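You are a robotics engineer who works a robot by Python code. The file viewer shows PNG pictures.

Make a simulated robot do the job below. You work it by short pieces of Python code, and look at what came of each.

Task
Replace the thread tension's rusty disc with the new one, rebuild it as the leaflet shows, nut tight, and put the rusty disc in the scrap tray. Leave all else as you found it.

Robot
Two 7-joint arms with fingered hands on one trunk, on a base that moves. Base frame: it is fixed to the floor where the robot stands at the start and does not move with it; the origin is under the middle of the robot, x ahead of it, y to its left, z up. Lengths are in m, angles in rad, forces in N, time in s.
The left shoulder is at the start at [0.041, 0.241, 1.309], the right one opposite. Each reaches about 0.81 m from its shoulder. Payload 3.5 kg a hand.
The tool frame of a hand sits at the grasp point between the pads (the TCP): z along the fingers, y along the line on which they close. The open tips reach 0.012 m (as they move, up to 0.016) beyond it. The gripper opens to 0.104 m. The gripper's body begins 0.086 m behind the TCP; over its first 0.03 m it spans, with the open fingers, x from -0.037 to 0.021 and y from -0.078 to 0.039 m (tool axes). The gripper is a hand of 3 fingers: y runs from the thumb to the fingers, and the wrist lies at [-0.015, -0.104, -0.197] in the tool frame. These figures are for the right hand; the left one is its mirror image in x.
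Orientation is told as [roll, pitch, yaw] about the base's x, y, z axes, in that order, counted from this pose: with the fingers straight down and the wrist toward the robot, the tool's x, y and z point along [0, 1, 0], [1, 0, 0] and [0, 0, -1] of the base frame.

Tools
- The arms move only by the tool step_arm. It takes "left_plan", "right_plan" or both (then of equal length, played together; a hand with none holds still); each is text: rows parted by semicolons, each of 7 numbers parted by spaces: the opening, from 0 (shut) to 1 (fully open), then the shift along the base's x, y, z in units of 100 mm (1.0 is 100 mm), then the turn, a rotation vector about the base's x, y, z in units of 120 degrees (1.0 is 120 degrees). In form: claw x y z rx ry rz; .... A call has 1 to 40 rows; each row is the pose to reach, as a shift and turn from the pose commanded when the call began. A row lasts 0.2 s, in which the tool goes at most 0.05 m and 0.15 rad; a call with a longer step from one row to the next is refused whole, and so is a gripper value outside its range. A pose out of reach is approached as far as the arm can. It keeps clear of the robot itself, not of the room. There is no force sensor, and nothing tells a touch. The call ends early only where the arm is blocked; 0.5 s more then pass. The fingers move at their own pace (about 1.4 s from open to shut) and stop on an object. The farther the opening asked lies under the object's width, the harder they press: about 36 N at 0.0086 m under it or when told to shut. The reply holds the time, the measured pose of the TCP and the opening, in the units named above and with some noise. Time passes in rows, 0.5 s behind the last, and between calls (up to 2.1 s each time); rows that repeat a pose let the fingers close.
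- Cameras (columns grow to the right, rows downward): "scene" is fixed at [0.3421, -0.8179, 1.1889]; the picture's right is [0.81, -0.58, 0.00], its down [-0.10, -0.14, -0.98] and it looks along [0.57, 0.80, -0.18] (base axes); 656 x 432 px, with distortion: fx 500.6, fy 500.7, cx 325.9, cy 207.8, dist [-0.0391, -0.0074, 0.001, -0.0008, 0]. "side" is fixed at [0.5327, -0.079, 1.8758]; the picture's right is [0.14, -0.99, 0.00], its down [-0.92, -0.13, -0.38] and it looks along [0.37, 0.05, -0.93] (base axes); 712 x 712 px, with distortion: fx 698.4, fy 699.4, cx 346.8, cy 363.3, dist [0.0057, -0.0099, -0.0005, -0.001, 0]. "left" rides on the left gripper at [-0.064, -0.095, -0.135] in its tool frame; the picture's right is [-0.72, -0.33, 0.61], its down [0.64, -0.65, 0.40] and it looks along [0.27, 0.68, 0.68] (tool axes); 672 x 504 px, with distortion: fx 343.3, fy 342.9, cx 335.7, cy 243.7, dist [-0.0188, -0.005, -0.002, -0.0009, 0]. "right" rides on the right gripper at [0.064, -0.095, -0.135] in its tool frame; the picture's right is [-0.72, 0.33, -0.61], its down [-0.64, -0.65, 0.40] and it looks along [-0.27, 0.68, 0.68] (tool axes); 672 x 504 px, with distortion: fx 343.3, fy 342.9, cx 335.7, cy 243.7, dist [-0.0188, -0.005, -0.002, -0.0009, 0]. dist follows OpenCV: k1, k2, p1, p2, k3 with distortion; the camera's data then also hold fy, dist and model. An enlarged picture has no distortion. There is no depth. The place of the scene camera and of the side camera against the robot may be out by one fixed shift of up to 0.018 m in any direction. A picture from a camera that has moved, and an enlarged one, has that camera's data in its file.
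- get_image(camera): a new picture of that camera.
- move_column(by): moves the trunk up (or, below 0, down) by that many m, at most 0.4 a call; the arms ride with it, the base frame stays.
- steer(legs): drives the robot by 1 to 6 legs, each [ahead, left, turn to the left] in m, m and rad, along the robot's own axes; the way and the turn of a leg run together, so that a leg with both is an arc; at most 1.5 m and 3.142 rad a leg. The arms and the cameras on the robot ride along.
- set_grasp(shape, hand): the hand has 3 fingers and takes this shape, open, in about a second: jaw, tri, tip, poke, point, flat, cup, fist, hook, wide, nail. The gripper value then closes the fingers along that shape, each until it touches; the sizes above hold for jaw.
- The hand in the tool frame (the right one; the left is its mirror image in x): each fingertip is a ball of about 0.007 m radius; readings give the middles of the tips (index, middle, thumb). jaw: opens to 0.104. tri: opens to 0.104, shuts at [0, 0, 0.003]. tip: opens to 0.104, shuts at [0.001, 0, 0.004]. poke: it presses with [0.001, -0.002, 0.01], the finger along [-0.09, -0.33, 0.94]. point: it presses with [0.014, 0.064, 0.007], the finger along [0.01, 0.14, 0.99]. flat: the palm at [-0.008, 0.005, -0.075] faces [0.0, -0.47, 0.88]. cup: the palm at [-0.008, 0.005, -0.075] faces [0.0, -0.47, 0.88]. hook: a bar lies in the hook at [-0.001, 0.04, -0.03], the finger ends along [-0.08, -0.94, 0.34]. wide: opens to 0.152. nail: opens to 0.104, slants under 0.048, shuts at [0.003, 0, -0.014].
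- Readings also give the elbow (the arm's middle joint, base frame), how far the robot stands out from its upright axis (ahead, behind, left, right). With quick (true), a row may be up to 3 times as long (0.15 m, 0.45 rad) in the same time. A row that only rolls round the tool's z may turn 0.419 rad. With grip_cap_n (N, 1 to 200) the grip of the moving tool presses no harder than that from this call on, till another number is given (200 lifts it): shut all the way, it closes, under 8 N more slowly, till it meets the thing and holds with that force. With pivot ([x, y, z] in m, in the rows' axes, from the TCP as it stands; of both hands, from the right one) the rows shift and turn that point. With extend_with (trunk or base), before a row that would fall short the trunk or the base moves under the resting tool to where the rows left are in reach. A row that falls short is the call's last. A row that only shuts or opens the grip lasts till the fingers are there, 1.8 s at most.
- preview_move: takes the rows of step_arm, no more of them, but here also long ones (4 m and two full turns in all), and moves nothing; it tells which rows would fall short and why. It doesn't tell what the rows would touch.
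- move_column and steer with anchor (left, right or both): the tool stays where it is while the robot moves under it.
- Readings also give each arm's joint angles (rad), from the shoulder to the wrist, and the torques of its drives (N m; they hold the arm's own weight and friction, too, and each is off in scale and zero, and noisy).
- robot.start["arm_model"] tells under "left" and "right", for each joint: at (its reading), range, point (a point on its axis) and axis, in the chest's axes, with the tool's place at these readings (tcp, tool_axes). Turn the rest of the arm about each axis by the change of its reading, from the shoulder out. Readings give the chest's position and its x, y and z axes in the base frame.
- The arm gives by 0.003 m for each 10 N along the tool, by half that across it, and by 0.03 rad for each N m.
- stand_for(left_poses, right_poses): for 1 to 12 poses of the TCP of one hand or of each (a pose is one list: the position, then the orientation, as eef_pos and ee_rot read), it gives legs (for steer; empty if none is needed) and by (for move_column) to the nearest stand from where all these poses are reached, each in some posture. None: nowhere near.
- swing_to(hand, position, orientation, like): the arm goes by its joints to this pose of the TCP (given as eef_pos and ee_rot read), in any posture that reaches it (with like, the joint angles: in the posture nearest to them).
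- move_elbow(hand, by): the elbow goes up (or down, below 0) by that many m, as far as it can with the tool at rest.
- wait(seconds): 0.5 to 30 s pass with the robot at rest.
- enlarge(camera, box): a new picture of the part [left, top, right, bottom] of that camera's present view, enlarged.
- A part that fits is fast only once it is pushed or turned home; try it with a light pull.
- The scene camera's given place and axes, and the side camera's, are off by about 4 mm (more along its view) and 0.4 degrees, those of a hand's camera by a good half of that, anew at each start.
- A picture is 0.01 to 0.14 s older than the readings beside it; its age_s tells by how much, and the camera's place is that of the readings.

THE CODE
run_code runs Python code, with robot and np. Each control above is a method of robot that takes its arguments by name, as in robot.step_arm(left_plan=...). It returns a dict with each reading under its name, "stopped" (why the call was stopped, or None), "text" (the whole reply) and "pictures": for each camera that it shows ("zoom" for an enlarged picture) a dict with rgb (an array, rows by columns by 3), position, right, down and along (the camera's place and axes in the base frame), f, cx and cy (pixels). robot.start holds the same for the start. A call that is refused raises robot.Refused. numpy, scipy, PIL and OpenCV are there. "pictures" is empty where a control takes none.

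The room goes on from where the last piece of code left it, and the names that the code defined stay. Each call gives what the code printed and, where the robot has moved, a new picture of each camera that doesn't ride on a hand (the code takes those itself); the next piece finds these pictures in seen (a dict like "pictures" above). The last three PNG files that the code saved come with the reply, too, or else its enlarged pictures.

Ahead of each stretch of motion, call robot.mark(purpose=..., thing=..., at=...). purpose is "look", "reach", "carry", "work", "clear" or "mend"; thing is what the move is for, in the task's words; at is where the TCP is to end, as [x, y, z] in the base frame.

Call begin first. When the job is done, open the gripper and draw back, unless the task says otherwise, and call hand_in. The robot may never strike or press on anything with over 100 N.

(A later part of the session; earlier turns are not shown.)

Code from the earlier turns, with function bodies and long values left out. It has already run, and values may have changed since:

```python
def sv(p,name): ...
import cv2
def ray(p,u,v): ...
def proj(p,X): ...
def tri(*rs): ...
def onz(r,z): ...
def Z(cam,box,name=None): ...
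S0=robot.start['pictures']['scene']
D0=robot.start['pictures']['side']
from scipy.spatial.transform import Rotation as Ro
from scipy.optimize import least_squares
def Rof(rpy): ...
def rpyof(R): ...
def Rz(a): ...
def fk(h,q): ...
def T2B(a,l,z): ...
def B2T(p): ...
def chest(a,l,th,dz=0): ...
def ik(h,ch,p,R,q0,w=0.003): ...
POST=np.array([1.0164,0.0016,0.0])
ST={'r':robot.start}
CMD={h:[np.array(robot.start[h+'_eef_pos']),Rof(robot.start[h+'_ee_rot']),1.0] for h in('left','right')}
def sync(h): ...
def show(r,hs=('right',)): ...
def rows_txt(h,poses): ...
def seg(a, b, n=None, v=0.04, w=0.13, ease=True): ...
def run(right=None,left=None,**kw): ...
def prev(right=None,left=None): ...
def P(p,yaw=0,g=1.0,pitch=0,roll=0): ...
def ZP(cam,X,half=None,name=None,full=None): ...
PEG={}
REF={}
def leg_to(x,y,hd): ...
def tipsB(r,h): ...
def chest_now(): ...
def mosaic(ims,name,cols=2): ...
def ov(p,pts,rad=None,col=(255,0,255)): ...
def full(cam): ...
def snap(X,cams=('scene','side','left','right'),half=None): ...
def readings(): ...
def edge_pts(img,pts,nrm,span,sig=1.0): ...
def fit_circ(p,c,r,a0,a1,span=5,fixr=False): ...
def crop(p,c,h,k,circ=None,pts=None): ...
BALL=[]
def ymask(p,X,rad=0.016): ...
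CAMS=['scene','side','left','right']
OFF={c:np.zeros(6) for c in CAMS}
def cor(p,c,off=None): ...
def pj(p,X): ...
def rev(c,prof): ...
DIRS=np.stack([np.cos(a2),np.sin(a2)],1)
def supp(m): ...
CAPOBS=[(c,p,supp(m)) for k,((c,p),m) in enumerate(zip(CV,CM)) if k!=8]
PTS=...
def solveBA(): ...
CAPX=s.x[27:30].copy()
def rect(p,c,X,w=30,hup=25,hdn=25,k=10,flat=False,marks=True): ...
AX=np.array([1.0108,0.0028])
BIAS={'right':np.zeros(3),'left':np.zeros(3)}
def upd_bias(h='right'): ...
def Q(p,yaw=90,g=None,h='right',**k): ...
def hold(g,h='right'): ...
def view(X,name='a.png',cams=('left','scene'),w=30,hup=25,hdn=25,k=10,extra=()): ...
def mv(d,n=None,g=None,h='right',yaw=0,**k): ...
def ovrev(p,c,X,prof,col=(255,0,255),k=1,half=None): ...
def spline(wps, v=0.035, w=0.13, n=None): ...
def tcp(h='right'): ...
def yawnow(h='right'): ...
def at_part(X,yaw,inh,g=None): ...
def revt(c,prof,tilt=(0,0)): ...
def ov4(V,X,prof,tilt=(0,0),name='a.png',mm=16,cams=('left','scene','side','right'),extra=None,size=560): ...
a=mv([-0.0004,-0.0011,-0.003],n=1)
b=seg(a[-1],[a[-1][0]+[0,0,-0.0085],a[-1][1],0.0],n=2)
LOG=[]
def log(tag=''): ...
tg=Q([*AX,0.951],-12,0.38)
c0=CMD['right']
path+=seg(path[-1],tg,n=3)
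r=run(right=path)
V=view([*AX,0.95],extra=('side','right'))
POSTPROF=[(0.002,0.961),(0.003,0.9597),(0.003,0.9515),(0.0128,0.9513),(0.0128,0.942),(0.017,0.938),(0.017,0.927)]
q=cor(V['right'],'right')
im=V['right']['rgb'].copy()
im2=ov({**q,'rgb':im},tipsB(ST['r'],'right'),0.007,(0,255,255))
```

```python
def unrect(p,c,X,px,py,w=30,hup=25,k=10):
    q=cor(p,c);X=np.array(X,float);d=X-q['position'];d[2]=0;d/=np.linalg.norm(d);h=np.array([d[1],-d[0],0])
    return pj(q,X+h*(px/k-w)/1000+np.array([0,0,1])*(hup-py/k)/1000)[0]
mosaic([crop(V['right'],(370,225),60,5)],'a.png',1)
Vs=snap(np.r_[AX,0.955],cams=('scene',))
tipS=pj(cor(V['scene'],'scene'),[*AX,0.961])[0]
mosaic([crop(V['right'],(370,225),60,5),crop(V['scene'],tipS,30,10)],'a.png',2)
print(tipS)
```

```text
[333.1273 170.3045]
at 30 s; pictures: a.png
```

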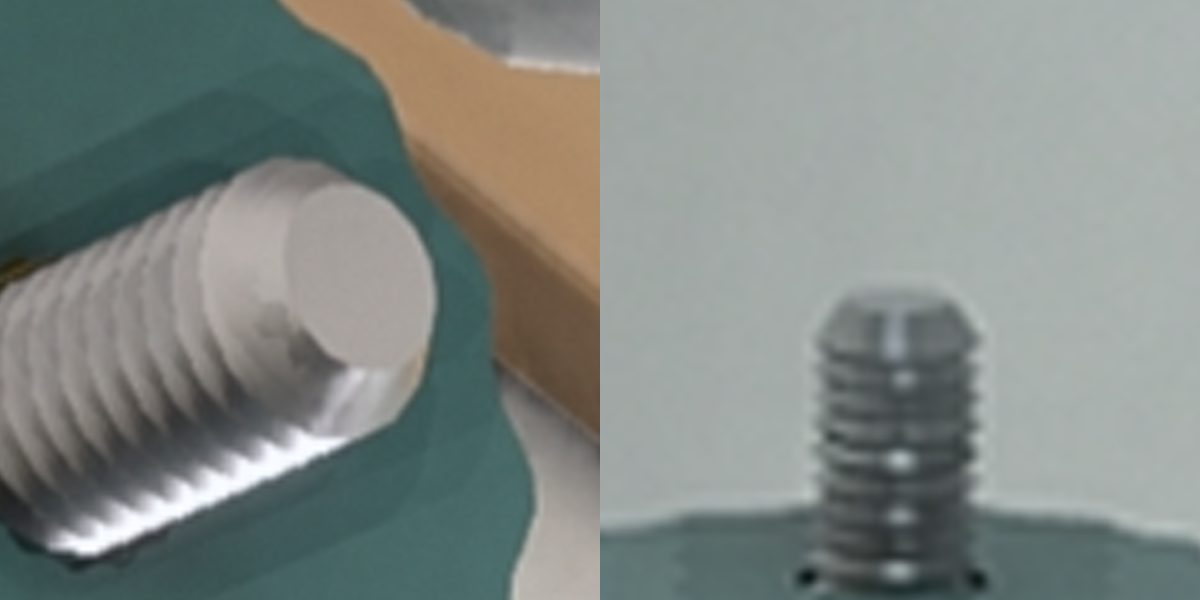

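```python
TIPOBS=[('right',V['right'],370+(360-300)/5,225+(275-300)/5),('scene',V['scene'],tipS[0]-0.3,tipS[1])]
def solveBA(wb=2.0):
    names=list(PTS)
    X0=[tri(*[ray(cor(p,c),u,v) for c,p,u,v in PTS[n]])[0] for n in names]
    x0=np.r_[np.concatenate([OFF[c] for c in CAMS]),np.zeros(3),CAPX,0.0075,0.0125,0.002,0.0045,0.961,np.concatenate(X0)]
    def f(x):
        off={c:x[6*i:6*i+6] for i,c in enumerate(CAMS)};sh=x[24:27];res=[]
        for c,b in(('scene',S0),('side',D0)):
            Rm=np.stack([b['right'],b['down'],b['along']],1)
            res+=[(off[c][:3]-Rm.T@sh)/[.003,.003,.005],off[c][3:]/0.005]
        for c in('left','right'): res+=[off[c][:3]/.002,off[c][3:]/0.003]
        res.append(sh/0.01)
        cc=x[27:30];r,h,hc,rt=x[30:34]
        Xc=rev(cc,[(rt,0),(r,-hc),(r,-hc-h)])
        for c,p,s in CAPOBS:
            d=(cc-p['position'])@p['along'];k=p['f']/d/1000
            res.append(((pj(cor(p,c,off),Xc)@DIRS.T).max(0)-s)/k/0.9)
        for c,p,X,uv in BALL:
            k=p['f']/((X-p['position'])@p['along'])/1000
            res.append((pj(cor(p,c,off),X)[0]-uv)/k/wb)
        for i,n in enumerate(names):
            X=x[35+3*i:38+3*i]
            for c,p,u,v in PTS[n]:
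                k=p['f']/((X-p['position'])@p['along'])/1000
                res.append((pj(cor(p,c,off),X)[0]-[u,v])/k/0.7)
        X=np.r_[cc[:2],x[34]]
        for c,p,u,v in TIPOBS:
            k=p['f']/((X-p['position'])@p['along'])/1000
            res.append((pj(cor(p,c,off),X)[0]-[u,v])/k/0.25)
        return np.concatenate(res)
    s=least_squares(f,x0,x_scale=0.001,loss='soft_l1',f_scale=2.0)
    for i,c in enumerate(CAMS): OFF[c]=s.x[6*i:6*i+6];print(c,OFF[c]*1000)
    cov=np.linalg.inv(s.jac.T@s.jac)
    print('cap',s.x[27:35],'sd',np.sqrt(np.diag(cov))[27:30],'rms',np.sqrt(np.mean(s.fun**2)),'tipres mm',s.fun[-2*len(TIPOBS):]*0.25)
    for i,n in enumerate(names): print(n,s.x[35+3*i:38+3*i],end='; ')
    return s
OFF_old={k:v.copy() for k,v in OFF.items()}
s=solveBA()
```

```text
scene [-3.1828  7.5539 -0.4804  0.2441  1.0541 -0.029 ]
side [-0.6906  6.9615  7.4402 -1.8075 -2.8757  1.0844]
left [-0.431   1.3986 -1.2967 -2.7661  0.1222  0.958 ]
right [-0.9358  0.4297 -2.5837  1.4747  0.7122  1.281 ]
cap [1.0118 0.0028 0.9666 0.0074 0.0121 0.0018 0.0048 0.9609] sd [0.0002 0.0004 0.0009] rms 0.3823993125397678 tipres mm [-0.0478  0.086   0.0597 -0.0531]
FL [0.9829 0.0694 0.8656]; FR [ 0.9593 -0.0459  0.8661]; BR [ 1.0411 -0.0635  0.865 ]; BL [1.0648 0.0523 0.8659]; n1 [1.1476 0.071  0.8731]; n2 [1.1363 0.0142 0.8731]; n3 [ 1.125  -0.0422  0.8729]; pn2 [1.1372 0.0148 0.873 ]; pn4 [ 1.1141 -0.099   0.8729]; pn6 [ 1.0909 -0.2131  0.8731]; pf3 [ 1.1944 -0.0562  0.8731]; pf6 [ 1.1592 -0.2268  0.8729];
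at 30 s; pictures: none, as the robot has not moved
```

```python
AX=s.x[27:29].copy();CAPX=s.x[27:30].copy()
for k in PEG: PEG[k]=PEG[k]+[0.0008,0,0]
robot.mark(purpose='work',thing='nut (unscrew)',at=[*AX,0.952])
r=run(right=hold(0.0),grip_cap_n=25);log('grip')
Va=view([*AX,0.93],hup=35,hdn=25,name='a.png')
r=run(right=mv([0.0006,0,0],yaw=35,n=4));log('turn')
Vb=view([*AX,0.93],hup=35,hdn=25,name='b.png')
bs=ZP('scene',POST+[0,0,0.875]);mosaic([REF['base','scene'],bs],'c.png')
```

```text
grip t=32.0 pos [1.0108, 0.0032, 0.9529] yaw -12.1 meas-cmd [-1.3 -0.8  0.4] rot [-3.  6. -3.] w 16.1 tips [[8.6, 14.9, 3.9], [-9.3, 15.0, 4.3], [1.5, -17.8, 3.8]] tq [11.8, -2.48, 3.8, 3.76, -0.29, -0.12, -0.07]
turn t=33.9 pos [1.0103, 0.004, 0.9524] yaw 23.2 meas-cmd [-2.4  0.  -0.1] rot [0. 0. 4.] w 15.8 tips [[9.3, 12.7, 4.0], [-9.3, 15.0, 4.3], [1.5, -17.8, 3.8]] tq [11.54, -1.1, 4.89, 2.78, -0.56, 0.27, 0.02]
at 34 s; pictures: scene, side, a.png, b.png, c.png
```

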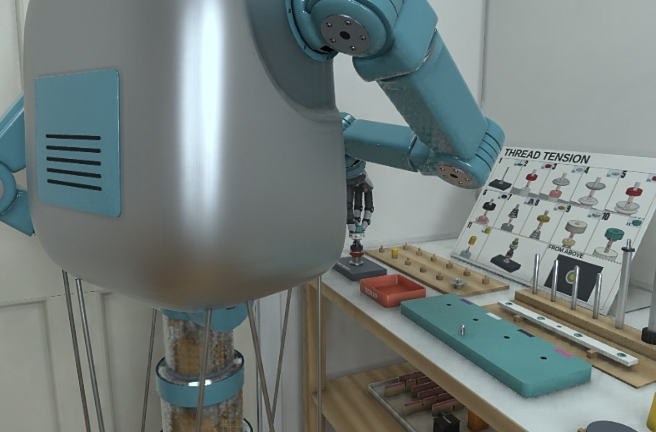

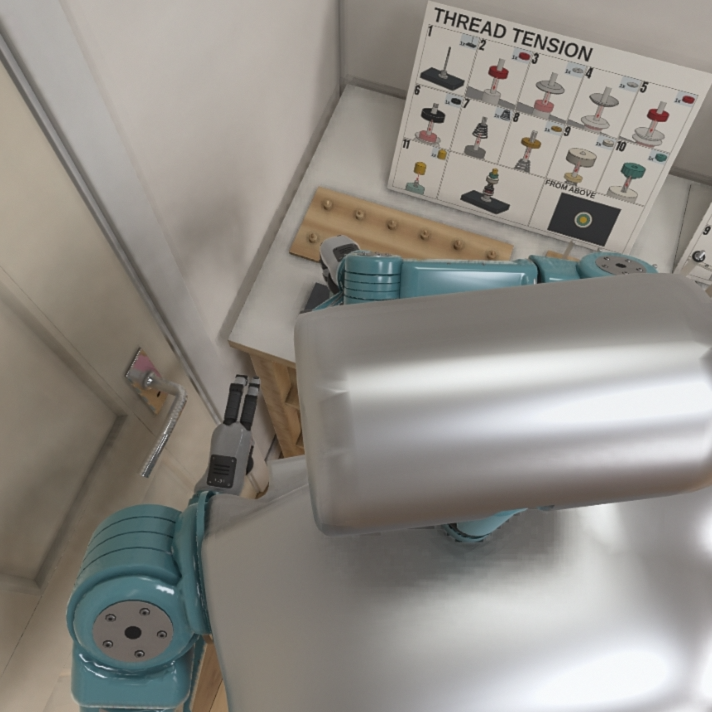

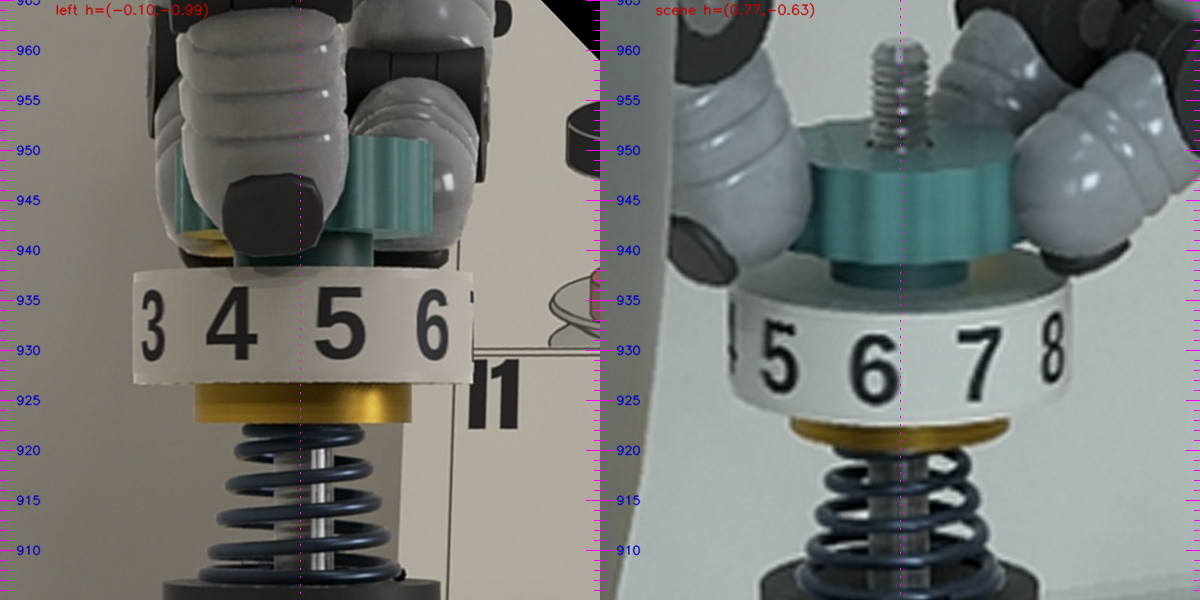

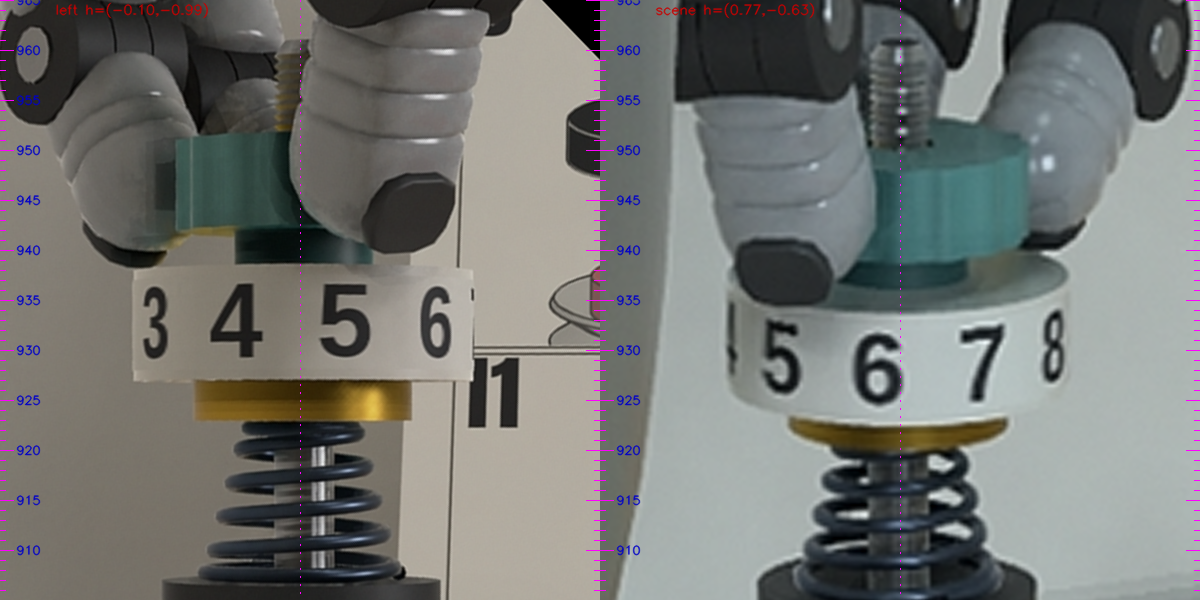

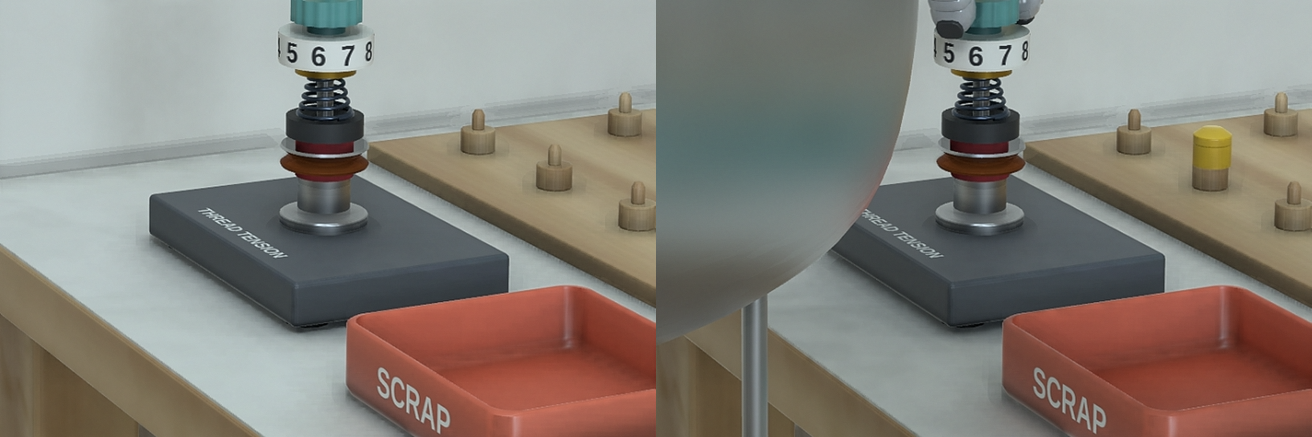

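```python
def roll(dyaw,dz=0,step=0.25,dxy=(0,0),a=None):
    a=a or CMD['right'];n=max(2,int(np.ceil(abs(np.radians(dyaw))/step+1)))
    inc=np.ones(n);inc[0]=inc[-1]=0.5;s_=np.cumsum(inc)/inc.sum()
    return [[a[0]+np.array([*dxy,dz])*t,Rz(np.radians(dyaw)*t)@a[1],a[2]] for t in s_]
pth=roll(137,step=0.22)
print(prev(right=pth))
r=run(right=pth);log('turn');print(r['right_joint angles'],r['chest position'])
Vb=view([*AX,0.93],hup=35,hdn=25,name='b.png',extra=('side','right'))
```

```text
every row is in reach
right fingertips at the last pose, as now bent (base frame): [[0.996, -0.001, 0.947], [1.001, 0.017, 0.947], [1.028, -0.004, 0.948]]
turn t=36.7 pos [1.01, 0.0013, 0.9519] yaw 159.6 meas-cmd [-2.7 -2.7 -0.6] rot [ 1.  8. -7.] w 14.4 tips [[9.3, 12.7, 4.0], [-9.3, 15.0, 4.3], [1.8, -17.5, 3.3]] tq [15.88, -1.65, 3.47, 1.46, 0.26, 1.42, -0.32]
[1.267, -0.045, -1.41, 0.686, 1.847, -1.534, -1.801] [0.6073, -0.1513, 1.3091]
at 37 s; pictures: scene, side, b.png
```

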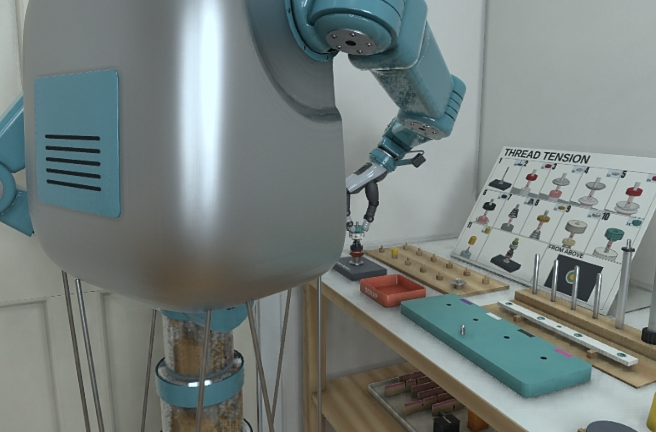

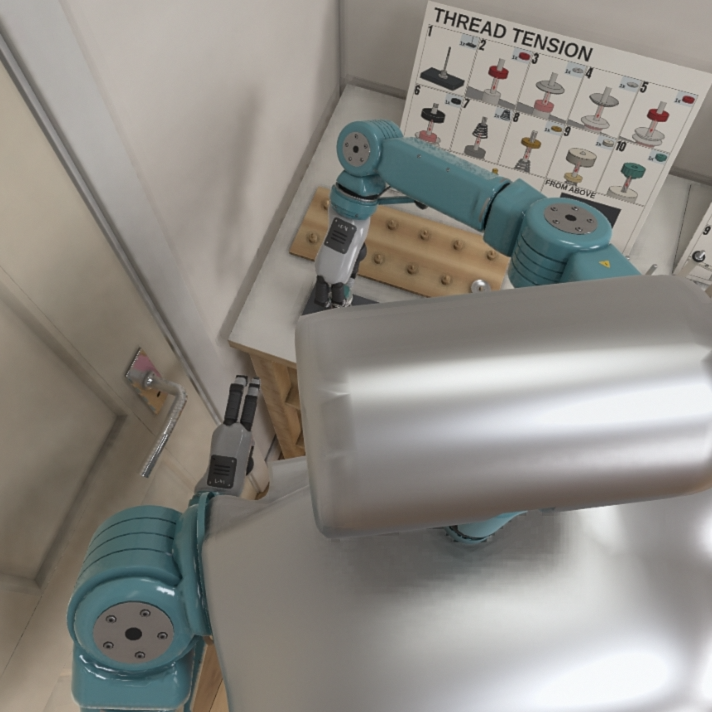

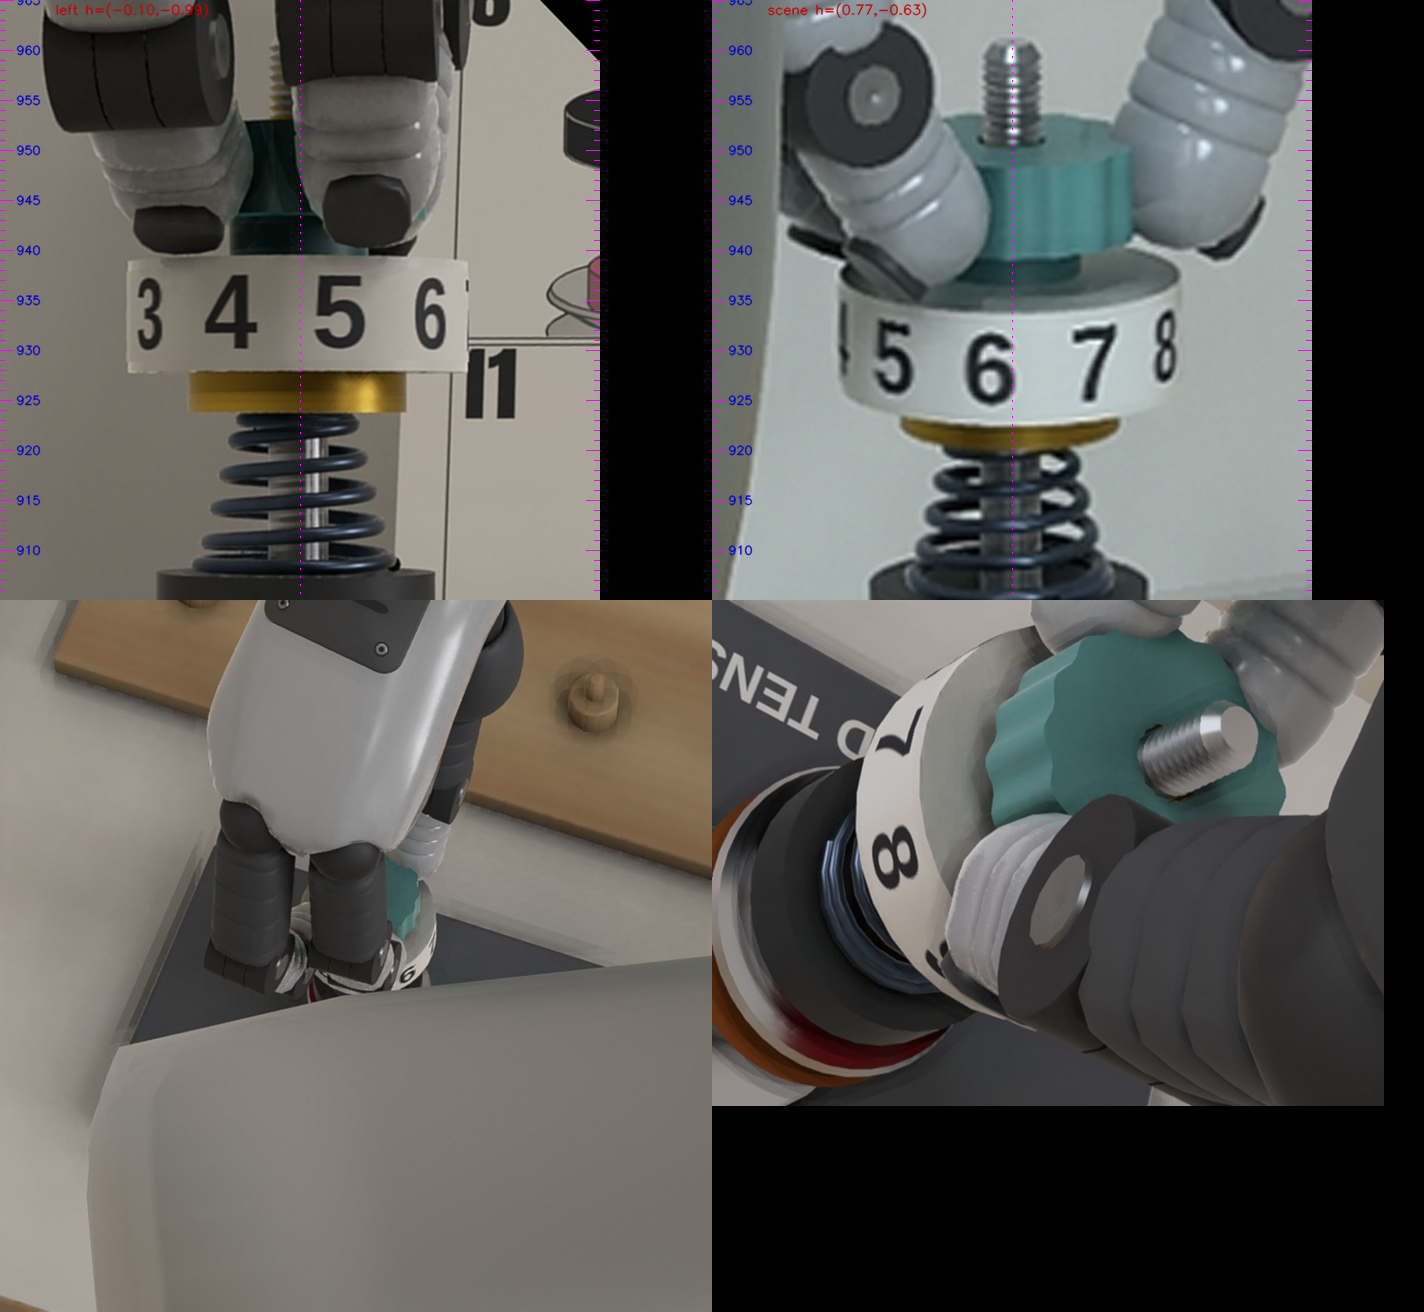

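```python
TIPOBS.append(('right',Vb['right'],526.5,128))
s=solveBA();AXn=s.x[27:29].copy();print(AXn)
for k in PEG: PEG[k]=PEG[k]+[*(AXn-AX),0]
AX=AXn;CAPX=s.x[27:30].copy()
Y0,Y1=-15,165
TURN=172.0
def stroke_off(z0,dz,gopen=0.32,cxy=None):
    # open, roll back, shut, unscrew
    a=CMD['right'];y=yawnow()
    rows=[[a[0].copy(),a[1].copy(),gopen]]
    c=np.r_[(AX+BIAS['right'][:2]) if cxy is None else cxy,z0]
    rows+=roll(Y0-y,dz=z0-a[0][2],dxy=c[:2]-a[0][:2],step=0.38,a=rows[-1])
    rows+=[[rows[-1][0].copy(),rows[-1][1].copy(),0.0]]
    rows+=roll(Y1-Y0,dz=dz,step=0.28,a=rows[-1])
    return rows
BIAS['right']=np.array([0.0017,0.0012,0.0003])
z=0.9535
try:
    print(prev(right=stroke_off(z,0.0005)))
except robot.Refused as e: print(e)
```

```text
scene [-3.2093  8.015  -0.2057  0.8101  1.0547  0.2293]
side [-0.4234  7.1378  8.0622 -1.8483 -2.8548  1.4753]
left [-0.3682  0.7469 -1.2729 -2.9354  0.3218  1.3942]
right [-0.7013  0.8762 -2.6651  1.384  -0.5168  4.0338]
cap [1.0114 0.0023 0.9668 0.0074 0.0121 0.0018 0.0048 0.9611] sd [0.0002 0.0003 0.0009] rms 0.5741639318101583 tipres mm [ 0.4203  0.0812  0.0581 -0.0461 -0.1372  1.8102]
FL [0.9826 0.069  0.866 ]; FR [ 0.9589 -0.0462  0.8664]; BR [ 1.0406 -0.0638  0.8653]; BL [1.0644 0.0518 0.8662]; n1 [1.147  0.0705 0.8735]; n2 [1.1358 0.0137 0.8735]; n3 [ 1.1245 -0.0426  0.8732]; pn2 [1.1366 0.0144 0.8734]; pn4 [ 1.1136 -0.0993  0.8732]; pn6 [ 1.0903 -0.2133  0.8733]; pf3 [ 1.1938 -0.0566  0.8735]; pf6 [ 1.1586 -0.227   0.8731]; [1.0114 0.0023]
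every row is in reach
right fingertips at the last pose, as now bent (base frame): [[0.997, -0.003, 0.949], [1.0, 0.015, 0.949], [1.028, -0.004, 0.95]]
at 37 s; pictures: scene, side
```

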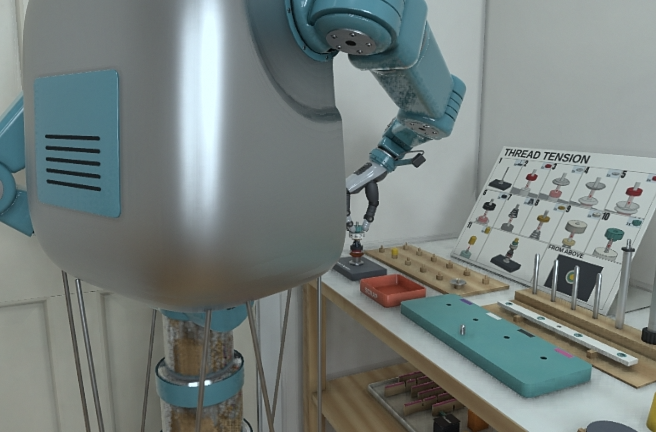

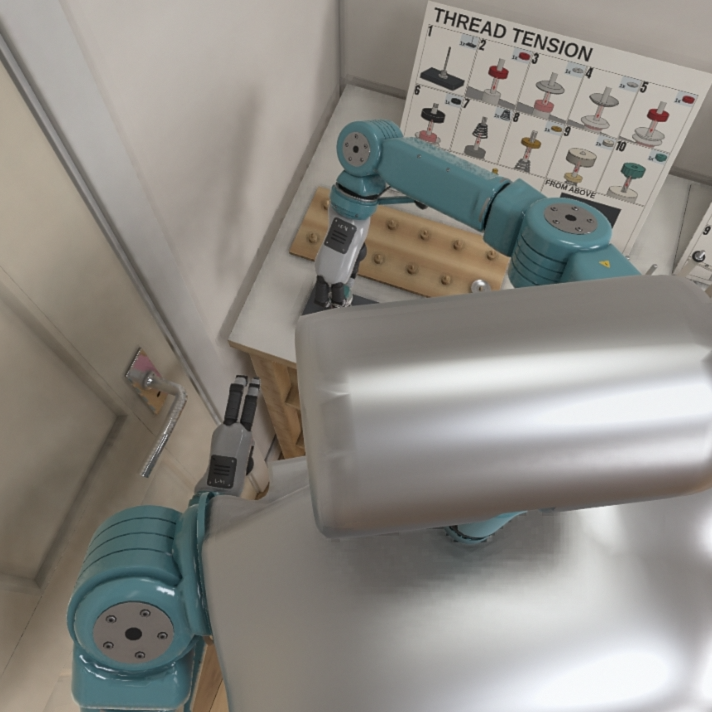

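```python
TIPOBS.pop();s=solveBA();AXn=s.x[27:29].copy()
for k in PEG: PEG[k]=PEG[k]+[*(AXn-AX),0]
AX=AXn;CAPX=s.x[27:30].copy();print()
for i in range(3):
    r=run(right=stroke_off(z,0.0005));z+=0.0005;TURN+=180;log('stroke')
Vb=view([*AX,0.94],hup=28,hdn=22,name='b.png',k=12)
```

```text
scene [-3.1652  7.619  -0.4208  0.3023  1.0413 -0.0308]
side [-0.7028  6.9581  7.5196 -1.8027 -2.8659  1.0911]
left [-0.429   1.4013 -1.2933 -2.7569  0.118   0.9577]
right [-0.9357  0.4322 -2.5779  1.482   0.7106  1.2832]
cap [1.0118 0.0028 0.9666 0.0074 0.0121 0.0018 0.0048 0.9609] sd [0.0002 0.0004 0.0009] rms 0.38237972504078943 tipres mm [-0.0481  0.0854  0.0597 -0.0533]
FL [0.9829 0.0694 0.8656]; FR [ 0.9593 -0.0459  0.8661]; BR [ 1.0411 -0.0635  0.865 ]; BL [1.0648 0.0523 0.8659]; n1 [1.1475 0.071  0.8731]; n2 [1.1363 0.0142 0.8731]; n3 [ 1.125  -0.0422  0.8729]; pn2 [1.1372 0.0148 0.873 ]; pn4 [ 1.1141 -0.099   0.8729]; pn6 [ 1.0909 -0.2131  0.8731]; pf3 [ 1.1944 -0.0562  0.8731]; pf6 [ 1.1592 -0.2268  0.8729]; 
stroke t=44.3 pos [1.0123, 0.0008, 0.9529] yaw 165.1 meas-cmd [-1.2 -3.2 -1.1] rot [2. 3. 1.] w 15.2 tips [[9.3, 12.7, 4.0], [-8.9, 12.9, 4.8], [0.5, -17.9, 2.1]] tq [18.14, -2.12, 4.25, 1.62, 0.71, 1.52, -0.36]
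stroke t=51.8 pos [1.014, -0.0013, 0.9535] yaw 164.8 meas-cmd [ 0.5 -5.3 -1. ] rot [-4. -1. -3.] w 15.8 tips [[9.2, 12.2, 2.9], [-8.8, 16.1, 3.9], [1.2, -16.2, 1.8]] tq [15.0, -4.39, 3.62, 2.48, 1.11, 1.94, -0.43]
stroke t=59.6 pos [1.014, 0.0004, 0.9538] yaw 165.0 meas-cmd [ 0.5 -3.6 -1.2] rot [-0.  0.  0.] w 15.8 tips [[8.3, 11.0, 3.8], [-8.2, 16.7, 3.1], [1.8, -15.6, 1.8]] tq [15.66, -3.34, 4.01, 2.21, 0.95, 2.21, -0.46]
at 60 s; pictures: scene, side, b.png
```

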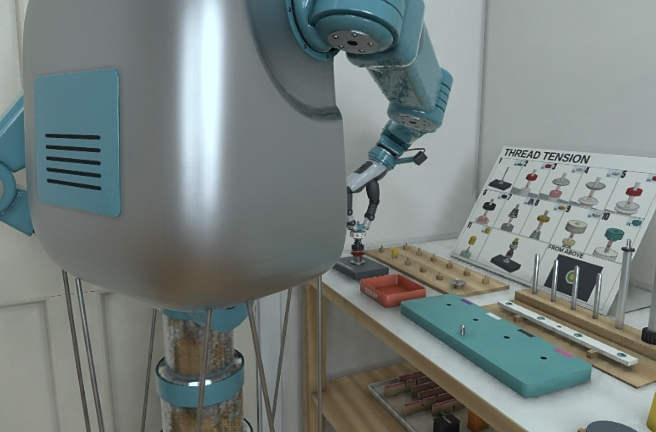

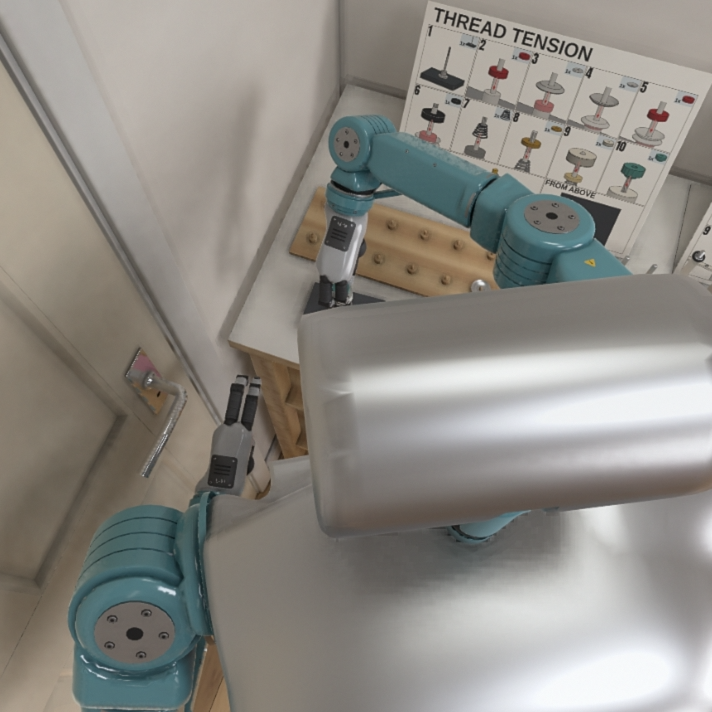

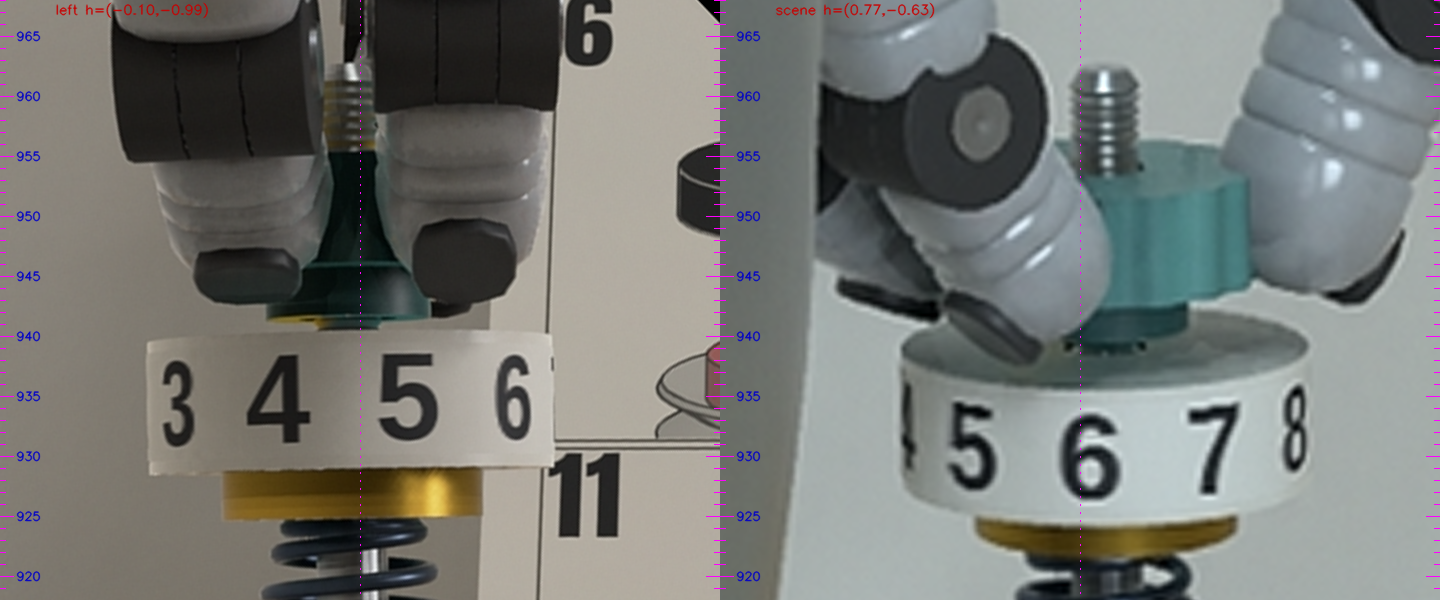

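```python
bs=ZP('scene',POST+[0,0,0.875]);bd=ZP('side',POST+[0,0,0.875])
blend=lambda a,b:np.stack([cv2.cvtColor(a['rgb'],cv2.COLOR_RGB2GRAY)]+[cv2.cvtColor(b['rgb'],cv2.COLOR_RGB2GRAY)]*2,2)
mosaic([cv2.resize(blend(REF['base','scene'],bs),None,fx=2,fy=2)],'a.png',1)
Lf=full('left');pl_=ZP('left',np.r_[AX,0.89],half=110,full=Lf)
mosaic([rect(pl_,'left',[*AX,0.89],75,80,50,8)],'b.png',1)
print(ST['r']['robot x, y, heading'],ST['r']['chest position'],ST['r']['left_eef_pos'],ST['r']['left_ee_rot'],ST['r']['right_joint angles'])
```

```text
[0.59, -0.1605, 0.316] [0.6071, -0.1519, 1.3095] [0.8155, 0.1054, 0.9103] [0.004, -0.867, 0.003] [1.306, -0.113, -1.482, 0.555, 1.902, -1.583, -1.937]
at 60 s; pictures: a.png, b.png
```

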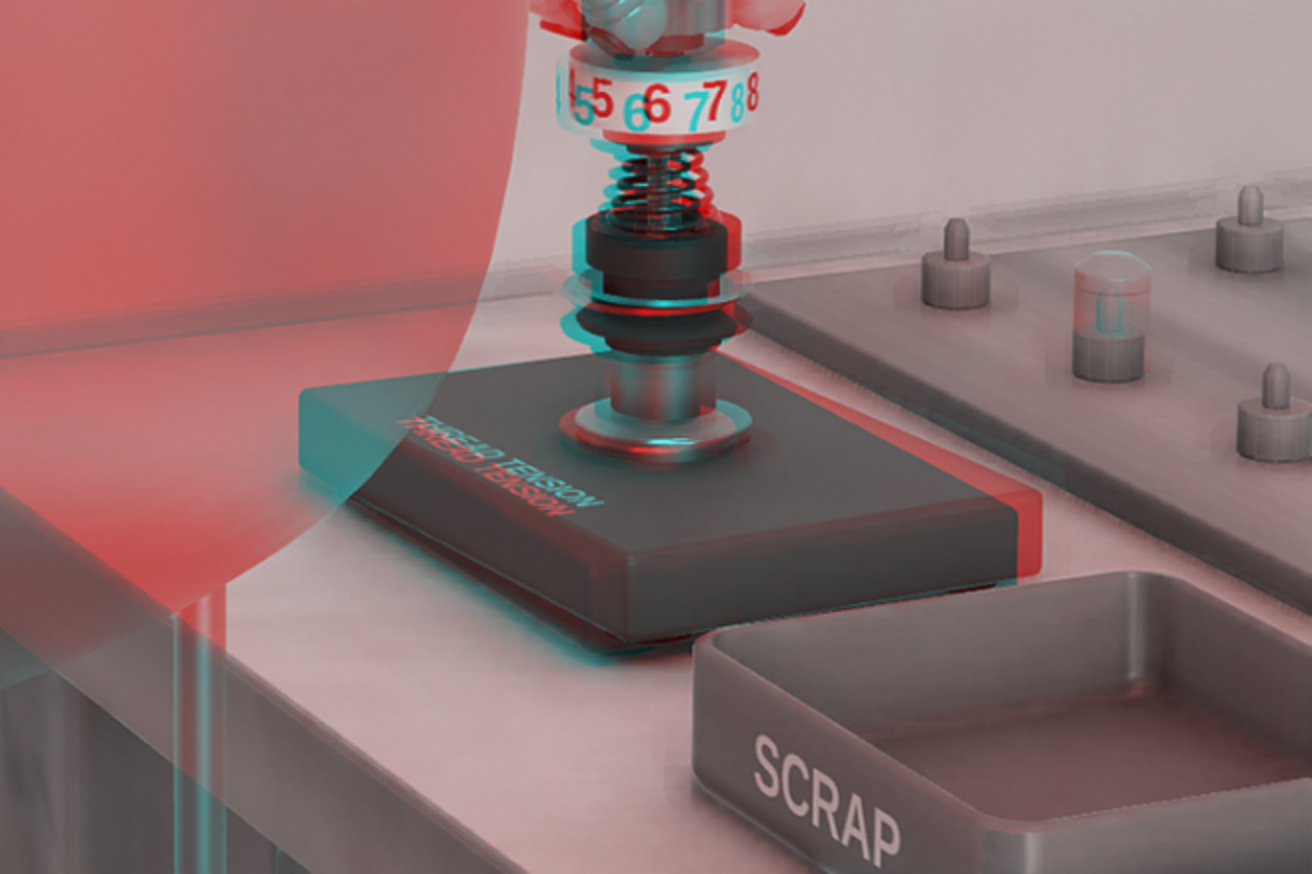

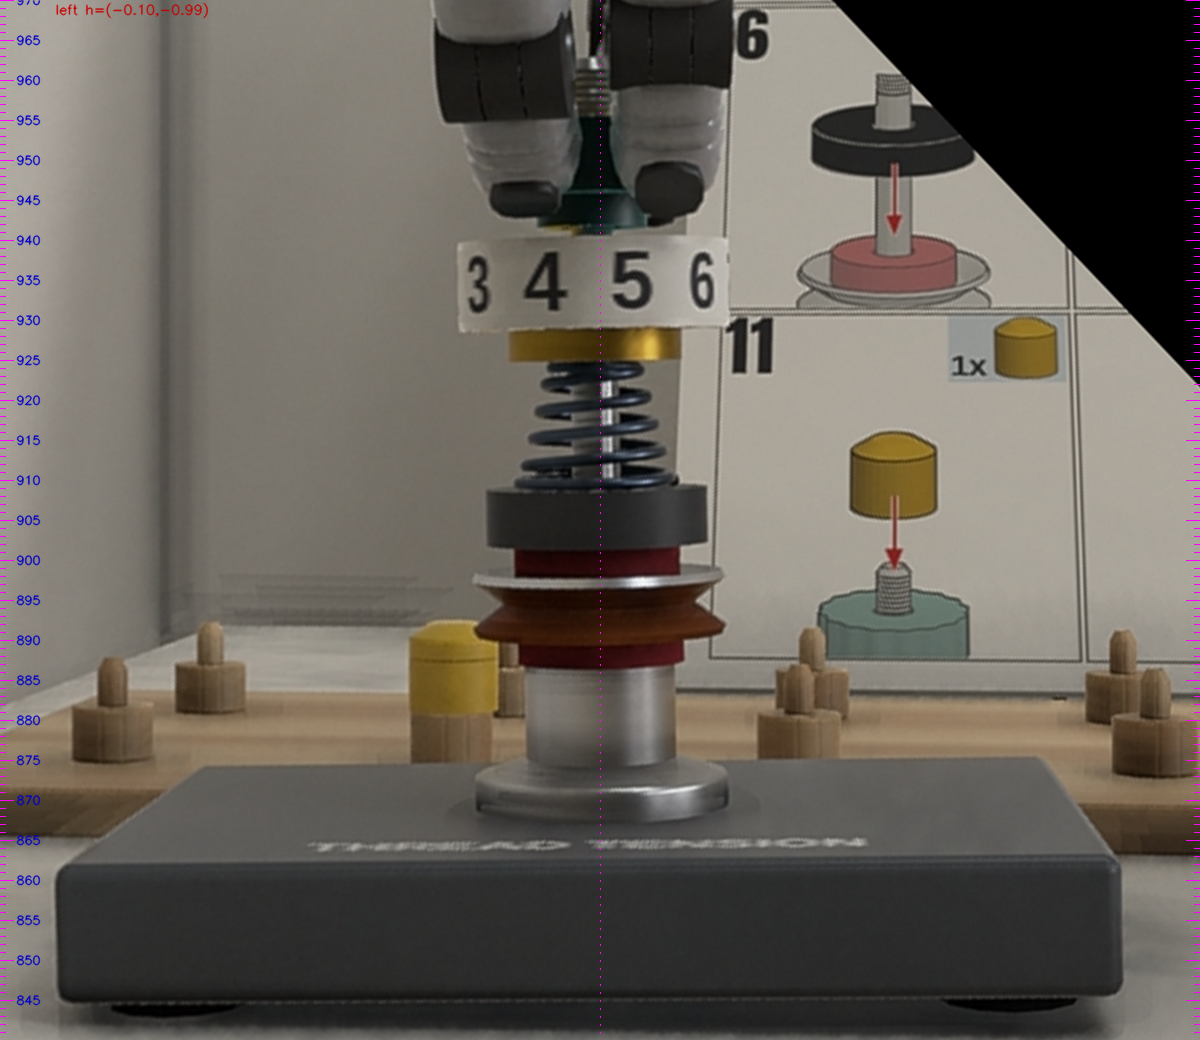

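```python
robot.mark(purpose='mend',thing='base of the thread tension (let it settle, then steady it)',at=list(tcp()))
r=run(right=hold(0.32));log('open')
robot.mark(purpose='reach',thing='base of the thread tension (steady it)',at=[0.89,0.02,0.88])
r=robot.set_grasp(shape='flat',hand='left');ST['r']=r;show(r,('left',));CMD['left'][2]=1.0
Vb=view([*AX,0.93],hup=38,hdn=62,name='b.png',k=8,w=40)
sv(full('left'),'a.png')
bs=ZP('scene',POST+[0,0,0.875]);sv(bs,'c.png')
```

```text
open t=60.8 pos [1.0134, 0.0024, 0.9531] yaw 164.9 meas-cmd [-0.1 -1.6 -1.9] rot [ 1. -0. -2.] w 33.6 tips [[7.7, 24.0, 4.2], [-8.2, 24.0, 4.2], [0.6, -24.9, 3.8]] tq [14.96, -1.33, 2.79, 1.52, 0.57, -0.14, 0.06]
t 61.7 stopped None
left pos [0.8158, 0.1062, 0.91] cmd [0.8165 0.1054 0.909 ] rot [0.001, -0.867, 0.005] w 0.0959 
  tips [[-0.0113, 0.0962, -0.0239], [0.0113, 0.103, -0.0164], [-0.0475, 0.0523, -0.0451]] 
  q [-0.728, 0.3, -0.15, 2.028, 0.002, 0.311, 0.098] tq [-1.88, 1.9, 0.18, 4.55, 0.22, 1.03, 0.09] elbowT [0.319 0.174 1.082]
at 62 s; pictures: scene, side, b.png, a.png, c.png
```

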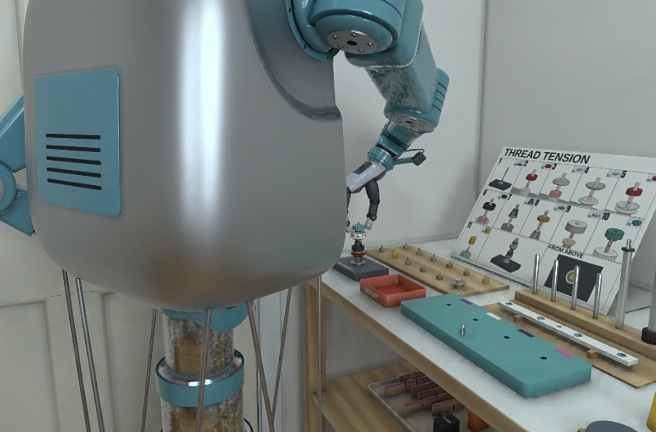

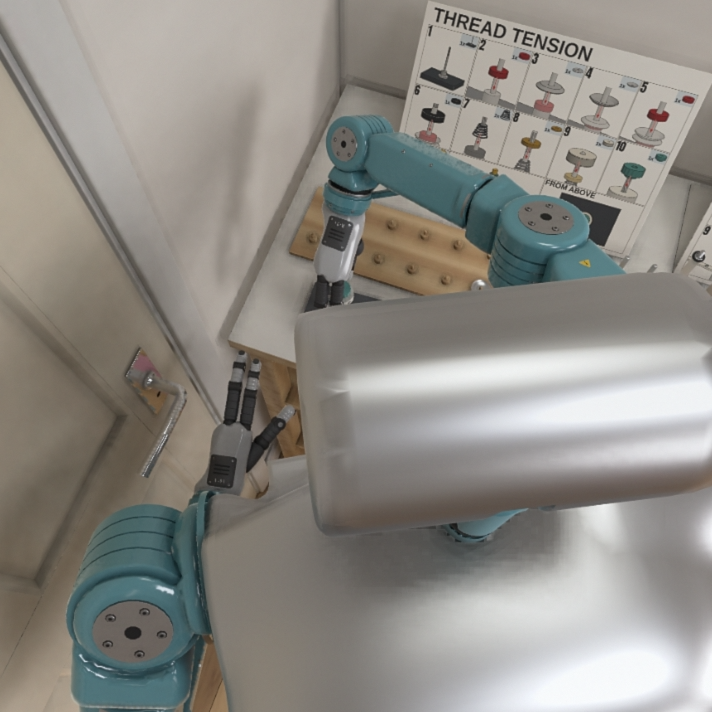

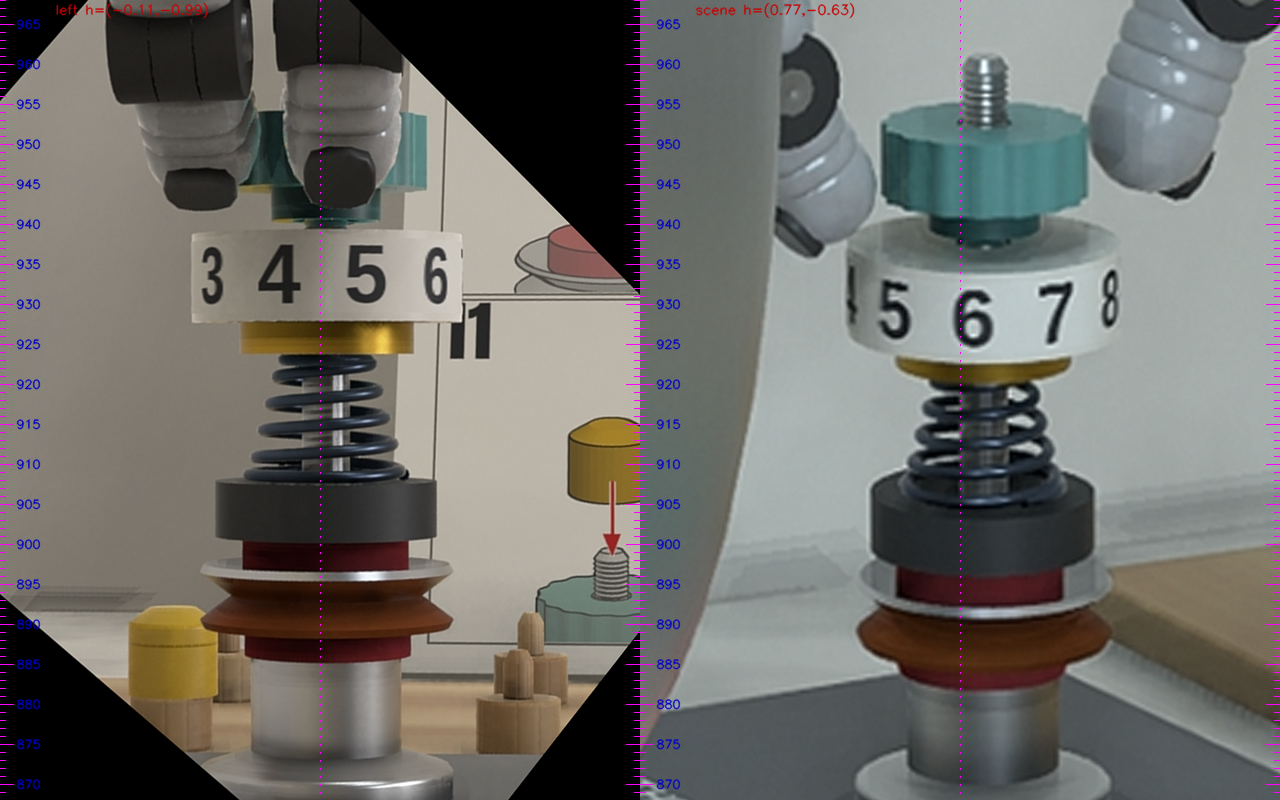

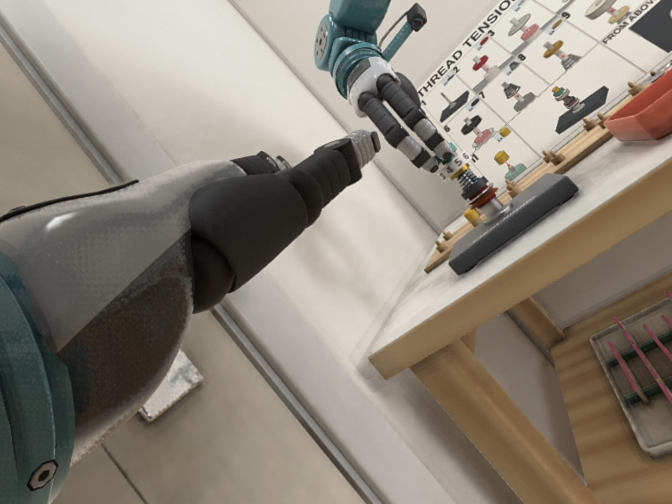

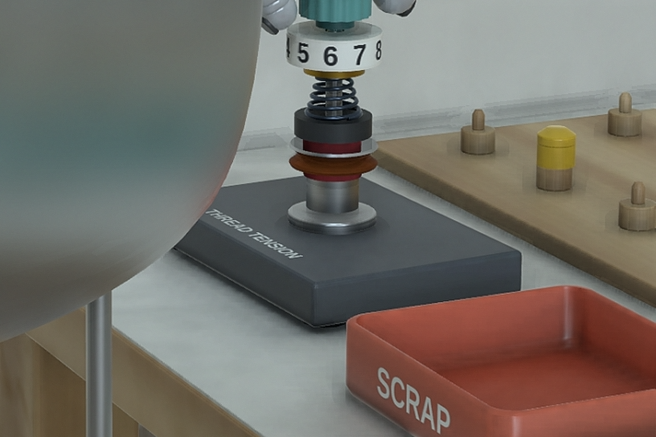

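```python
AX=np.array([1.0149,0.0017])
hb=np.radians(-7.4);Ub=np.array([np.cos(hb),np.sin(hb),0]);Wb=np.array([-np.sin(hb),np.cos(hb),0])
TL=np.array(ST['r']['left_fingertips'])
RL=Rof(np.radians([-10,-5,2]))
print('tips rel',TL@RL.T)
mid=np.r_[AX,0.866+0.007]+Ub*-0.012+Wb*0.036
pL=mid-(TL[:2]@RL.T).mean(0);print(pL,B2T(pL))
pL_up=pL+[-0.004,0,0.022]
q0=np.array(ST['r']['left_joint angles'])
for sw in(0.1,0.25):
    q,e,Pp=ik('left',chest_now(),pL_up,RL,np.array([0.0,sw,-0.3,1.8,0.0,-0.8,0.1]),w=0.01);print(q,e,Pp)
qL=q
ch=chest_now()
for t in np.linspace(0,1,9):
    x,Rx,pts=fk('left',q0+(qL-q0)*t);xb=ch[1]@x+ch[0];Rb=ch[1]@Rx
    print(round(t,2),'elb',B2T(ch[1]@pts[3]+ch[0]).round(3),'wr',B2T(ch[1]@pts[5]+ch[0]).round(3),'mid',B2T(xb+Rb@TL[1]).round(3),'th',B2T(xb+Rb@TL[2]).round(3))
print(tipsB(ST['r'],'right'),[B2T(x) for x in tipsB(ST['r'],'right')])
```

```text
tips rel [[ 0.0938 -0.0037  0.0338]
 [ 0.1008  0.0175  0.0231]
 [ 0.0488 -0.0373  0.057 ]]
[0.9103 0.032  0.8446] [0.886  0.2114 0.8446]
[-0.1567  0.108  -0.3579  2.0505  0.1108 -1.0634  0.1324] 0.00024601263272869945 [[0.5232 0.1902 1.3097]
 [0.4788 0.1908 1.01  ]
 [0.7532 0.2304 1.0481]]
[-0.1394  0.152  -0.3923  2.0505  0.1103 -1.0576  0.1894] 0.00025410154577847196 [[0.5232 0.1902 1.3097]
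 [0.4771 0.204  1.0105]
 [0.7532 0.2304 1.0481]]
0.0 elb [0.32  0.172 1.085] wr [0.562 0.234 0.959] mid [0.829 0.286 1.   ] th [0.788 0.217 0.98 ]
0.12 elb [0.337 0.175 1.071] wr [0.588 0.235 0.963] mid [0.857 0.291 0.979] th [0.815 0.221 0.966]
0.25 elb [0.355 0.178 1.058] wr [0.614 0.235 0.97 ] mid [0.883 0.293 0.959] th [0.84  0.223 0.953]
0.38 elb [0.373 0.181 1.046] wr [0.64  0.236 0.979] mid [0.906 0.292 0.941] th [0.864 0.221 0.943]
0.5 elb [0.393 0.185 1.036] wr [0.664 0.236 0.989] mid [0.927 0.287 0.926] th [0.884 0.217 0.935]
0.62 elb [0.413 0.189 1.027] wr [0.688 0.235 1.001] mid [0.945 0.28  0.913] th [0.902 0.211 0.929]
0.75 elb [0.434 0.194 1.02 ] wr [0.711 0.234 1.015] mid [0.959 0.271 0.902] th [0.917 0.203 0.925]
0.88 elb [0.455 0.199 1.015] wr [0.733 0.233 1.031] mid [0.97  0.26  0.895] th [0.929 0.194 0.923]
1.0 elb [0.477 0.204 1.011] wr [0.753 0.23  1.048] mid [0.978 0.248 0.89 ] th [0.937 0.184 0.923]
[[ 0.988   0.0011  0.9488]
 [ 0.9922  0.0165  0.9488]
 [ 1.0371 -0.0048  0.9492]] [array([0.9683, 0.1964, 0.9488]), array([0.9693, 0.2123, 0.9488]), array([1.0176, 0.2004, 0.9492])]
at 62 s; pictures: none, as the robot has not moved
```

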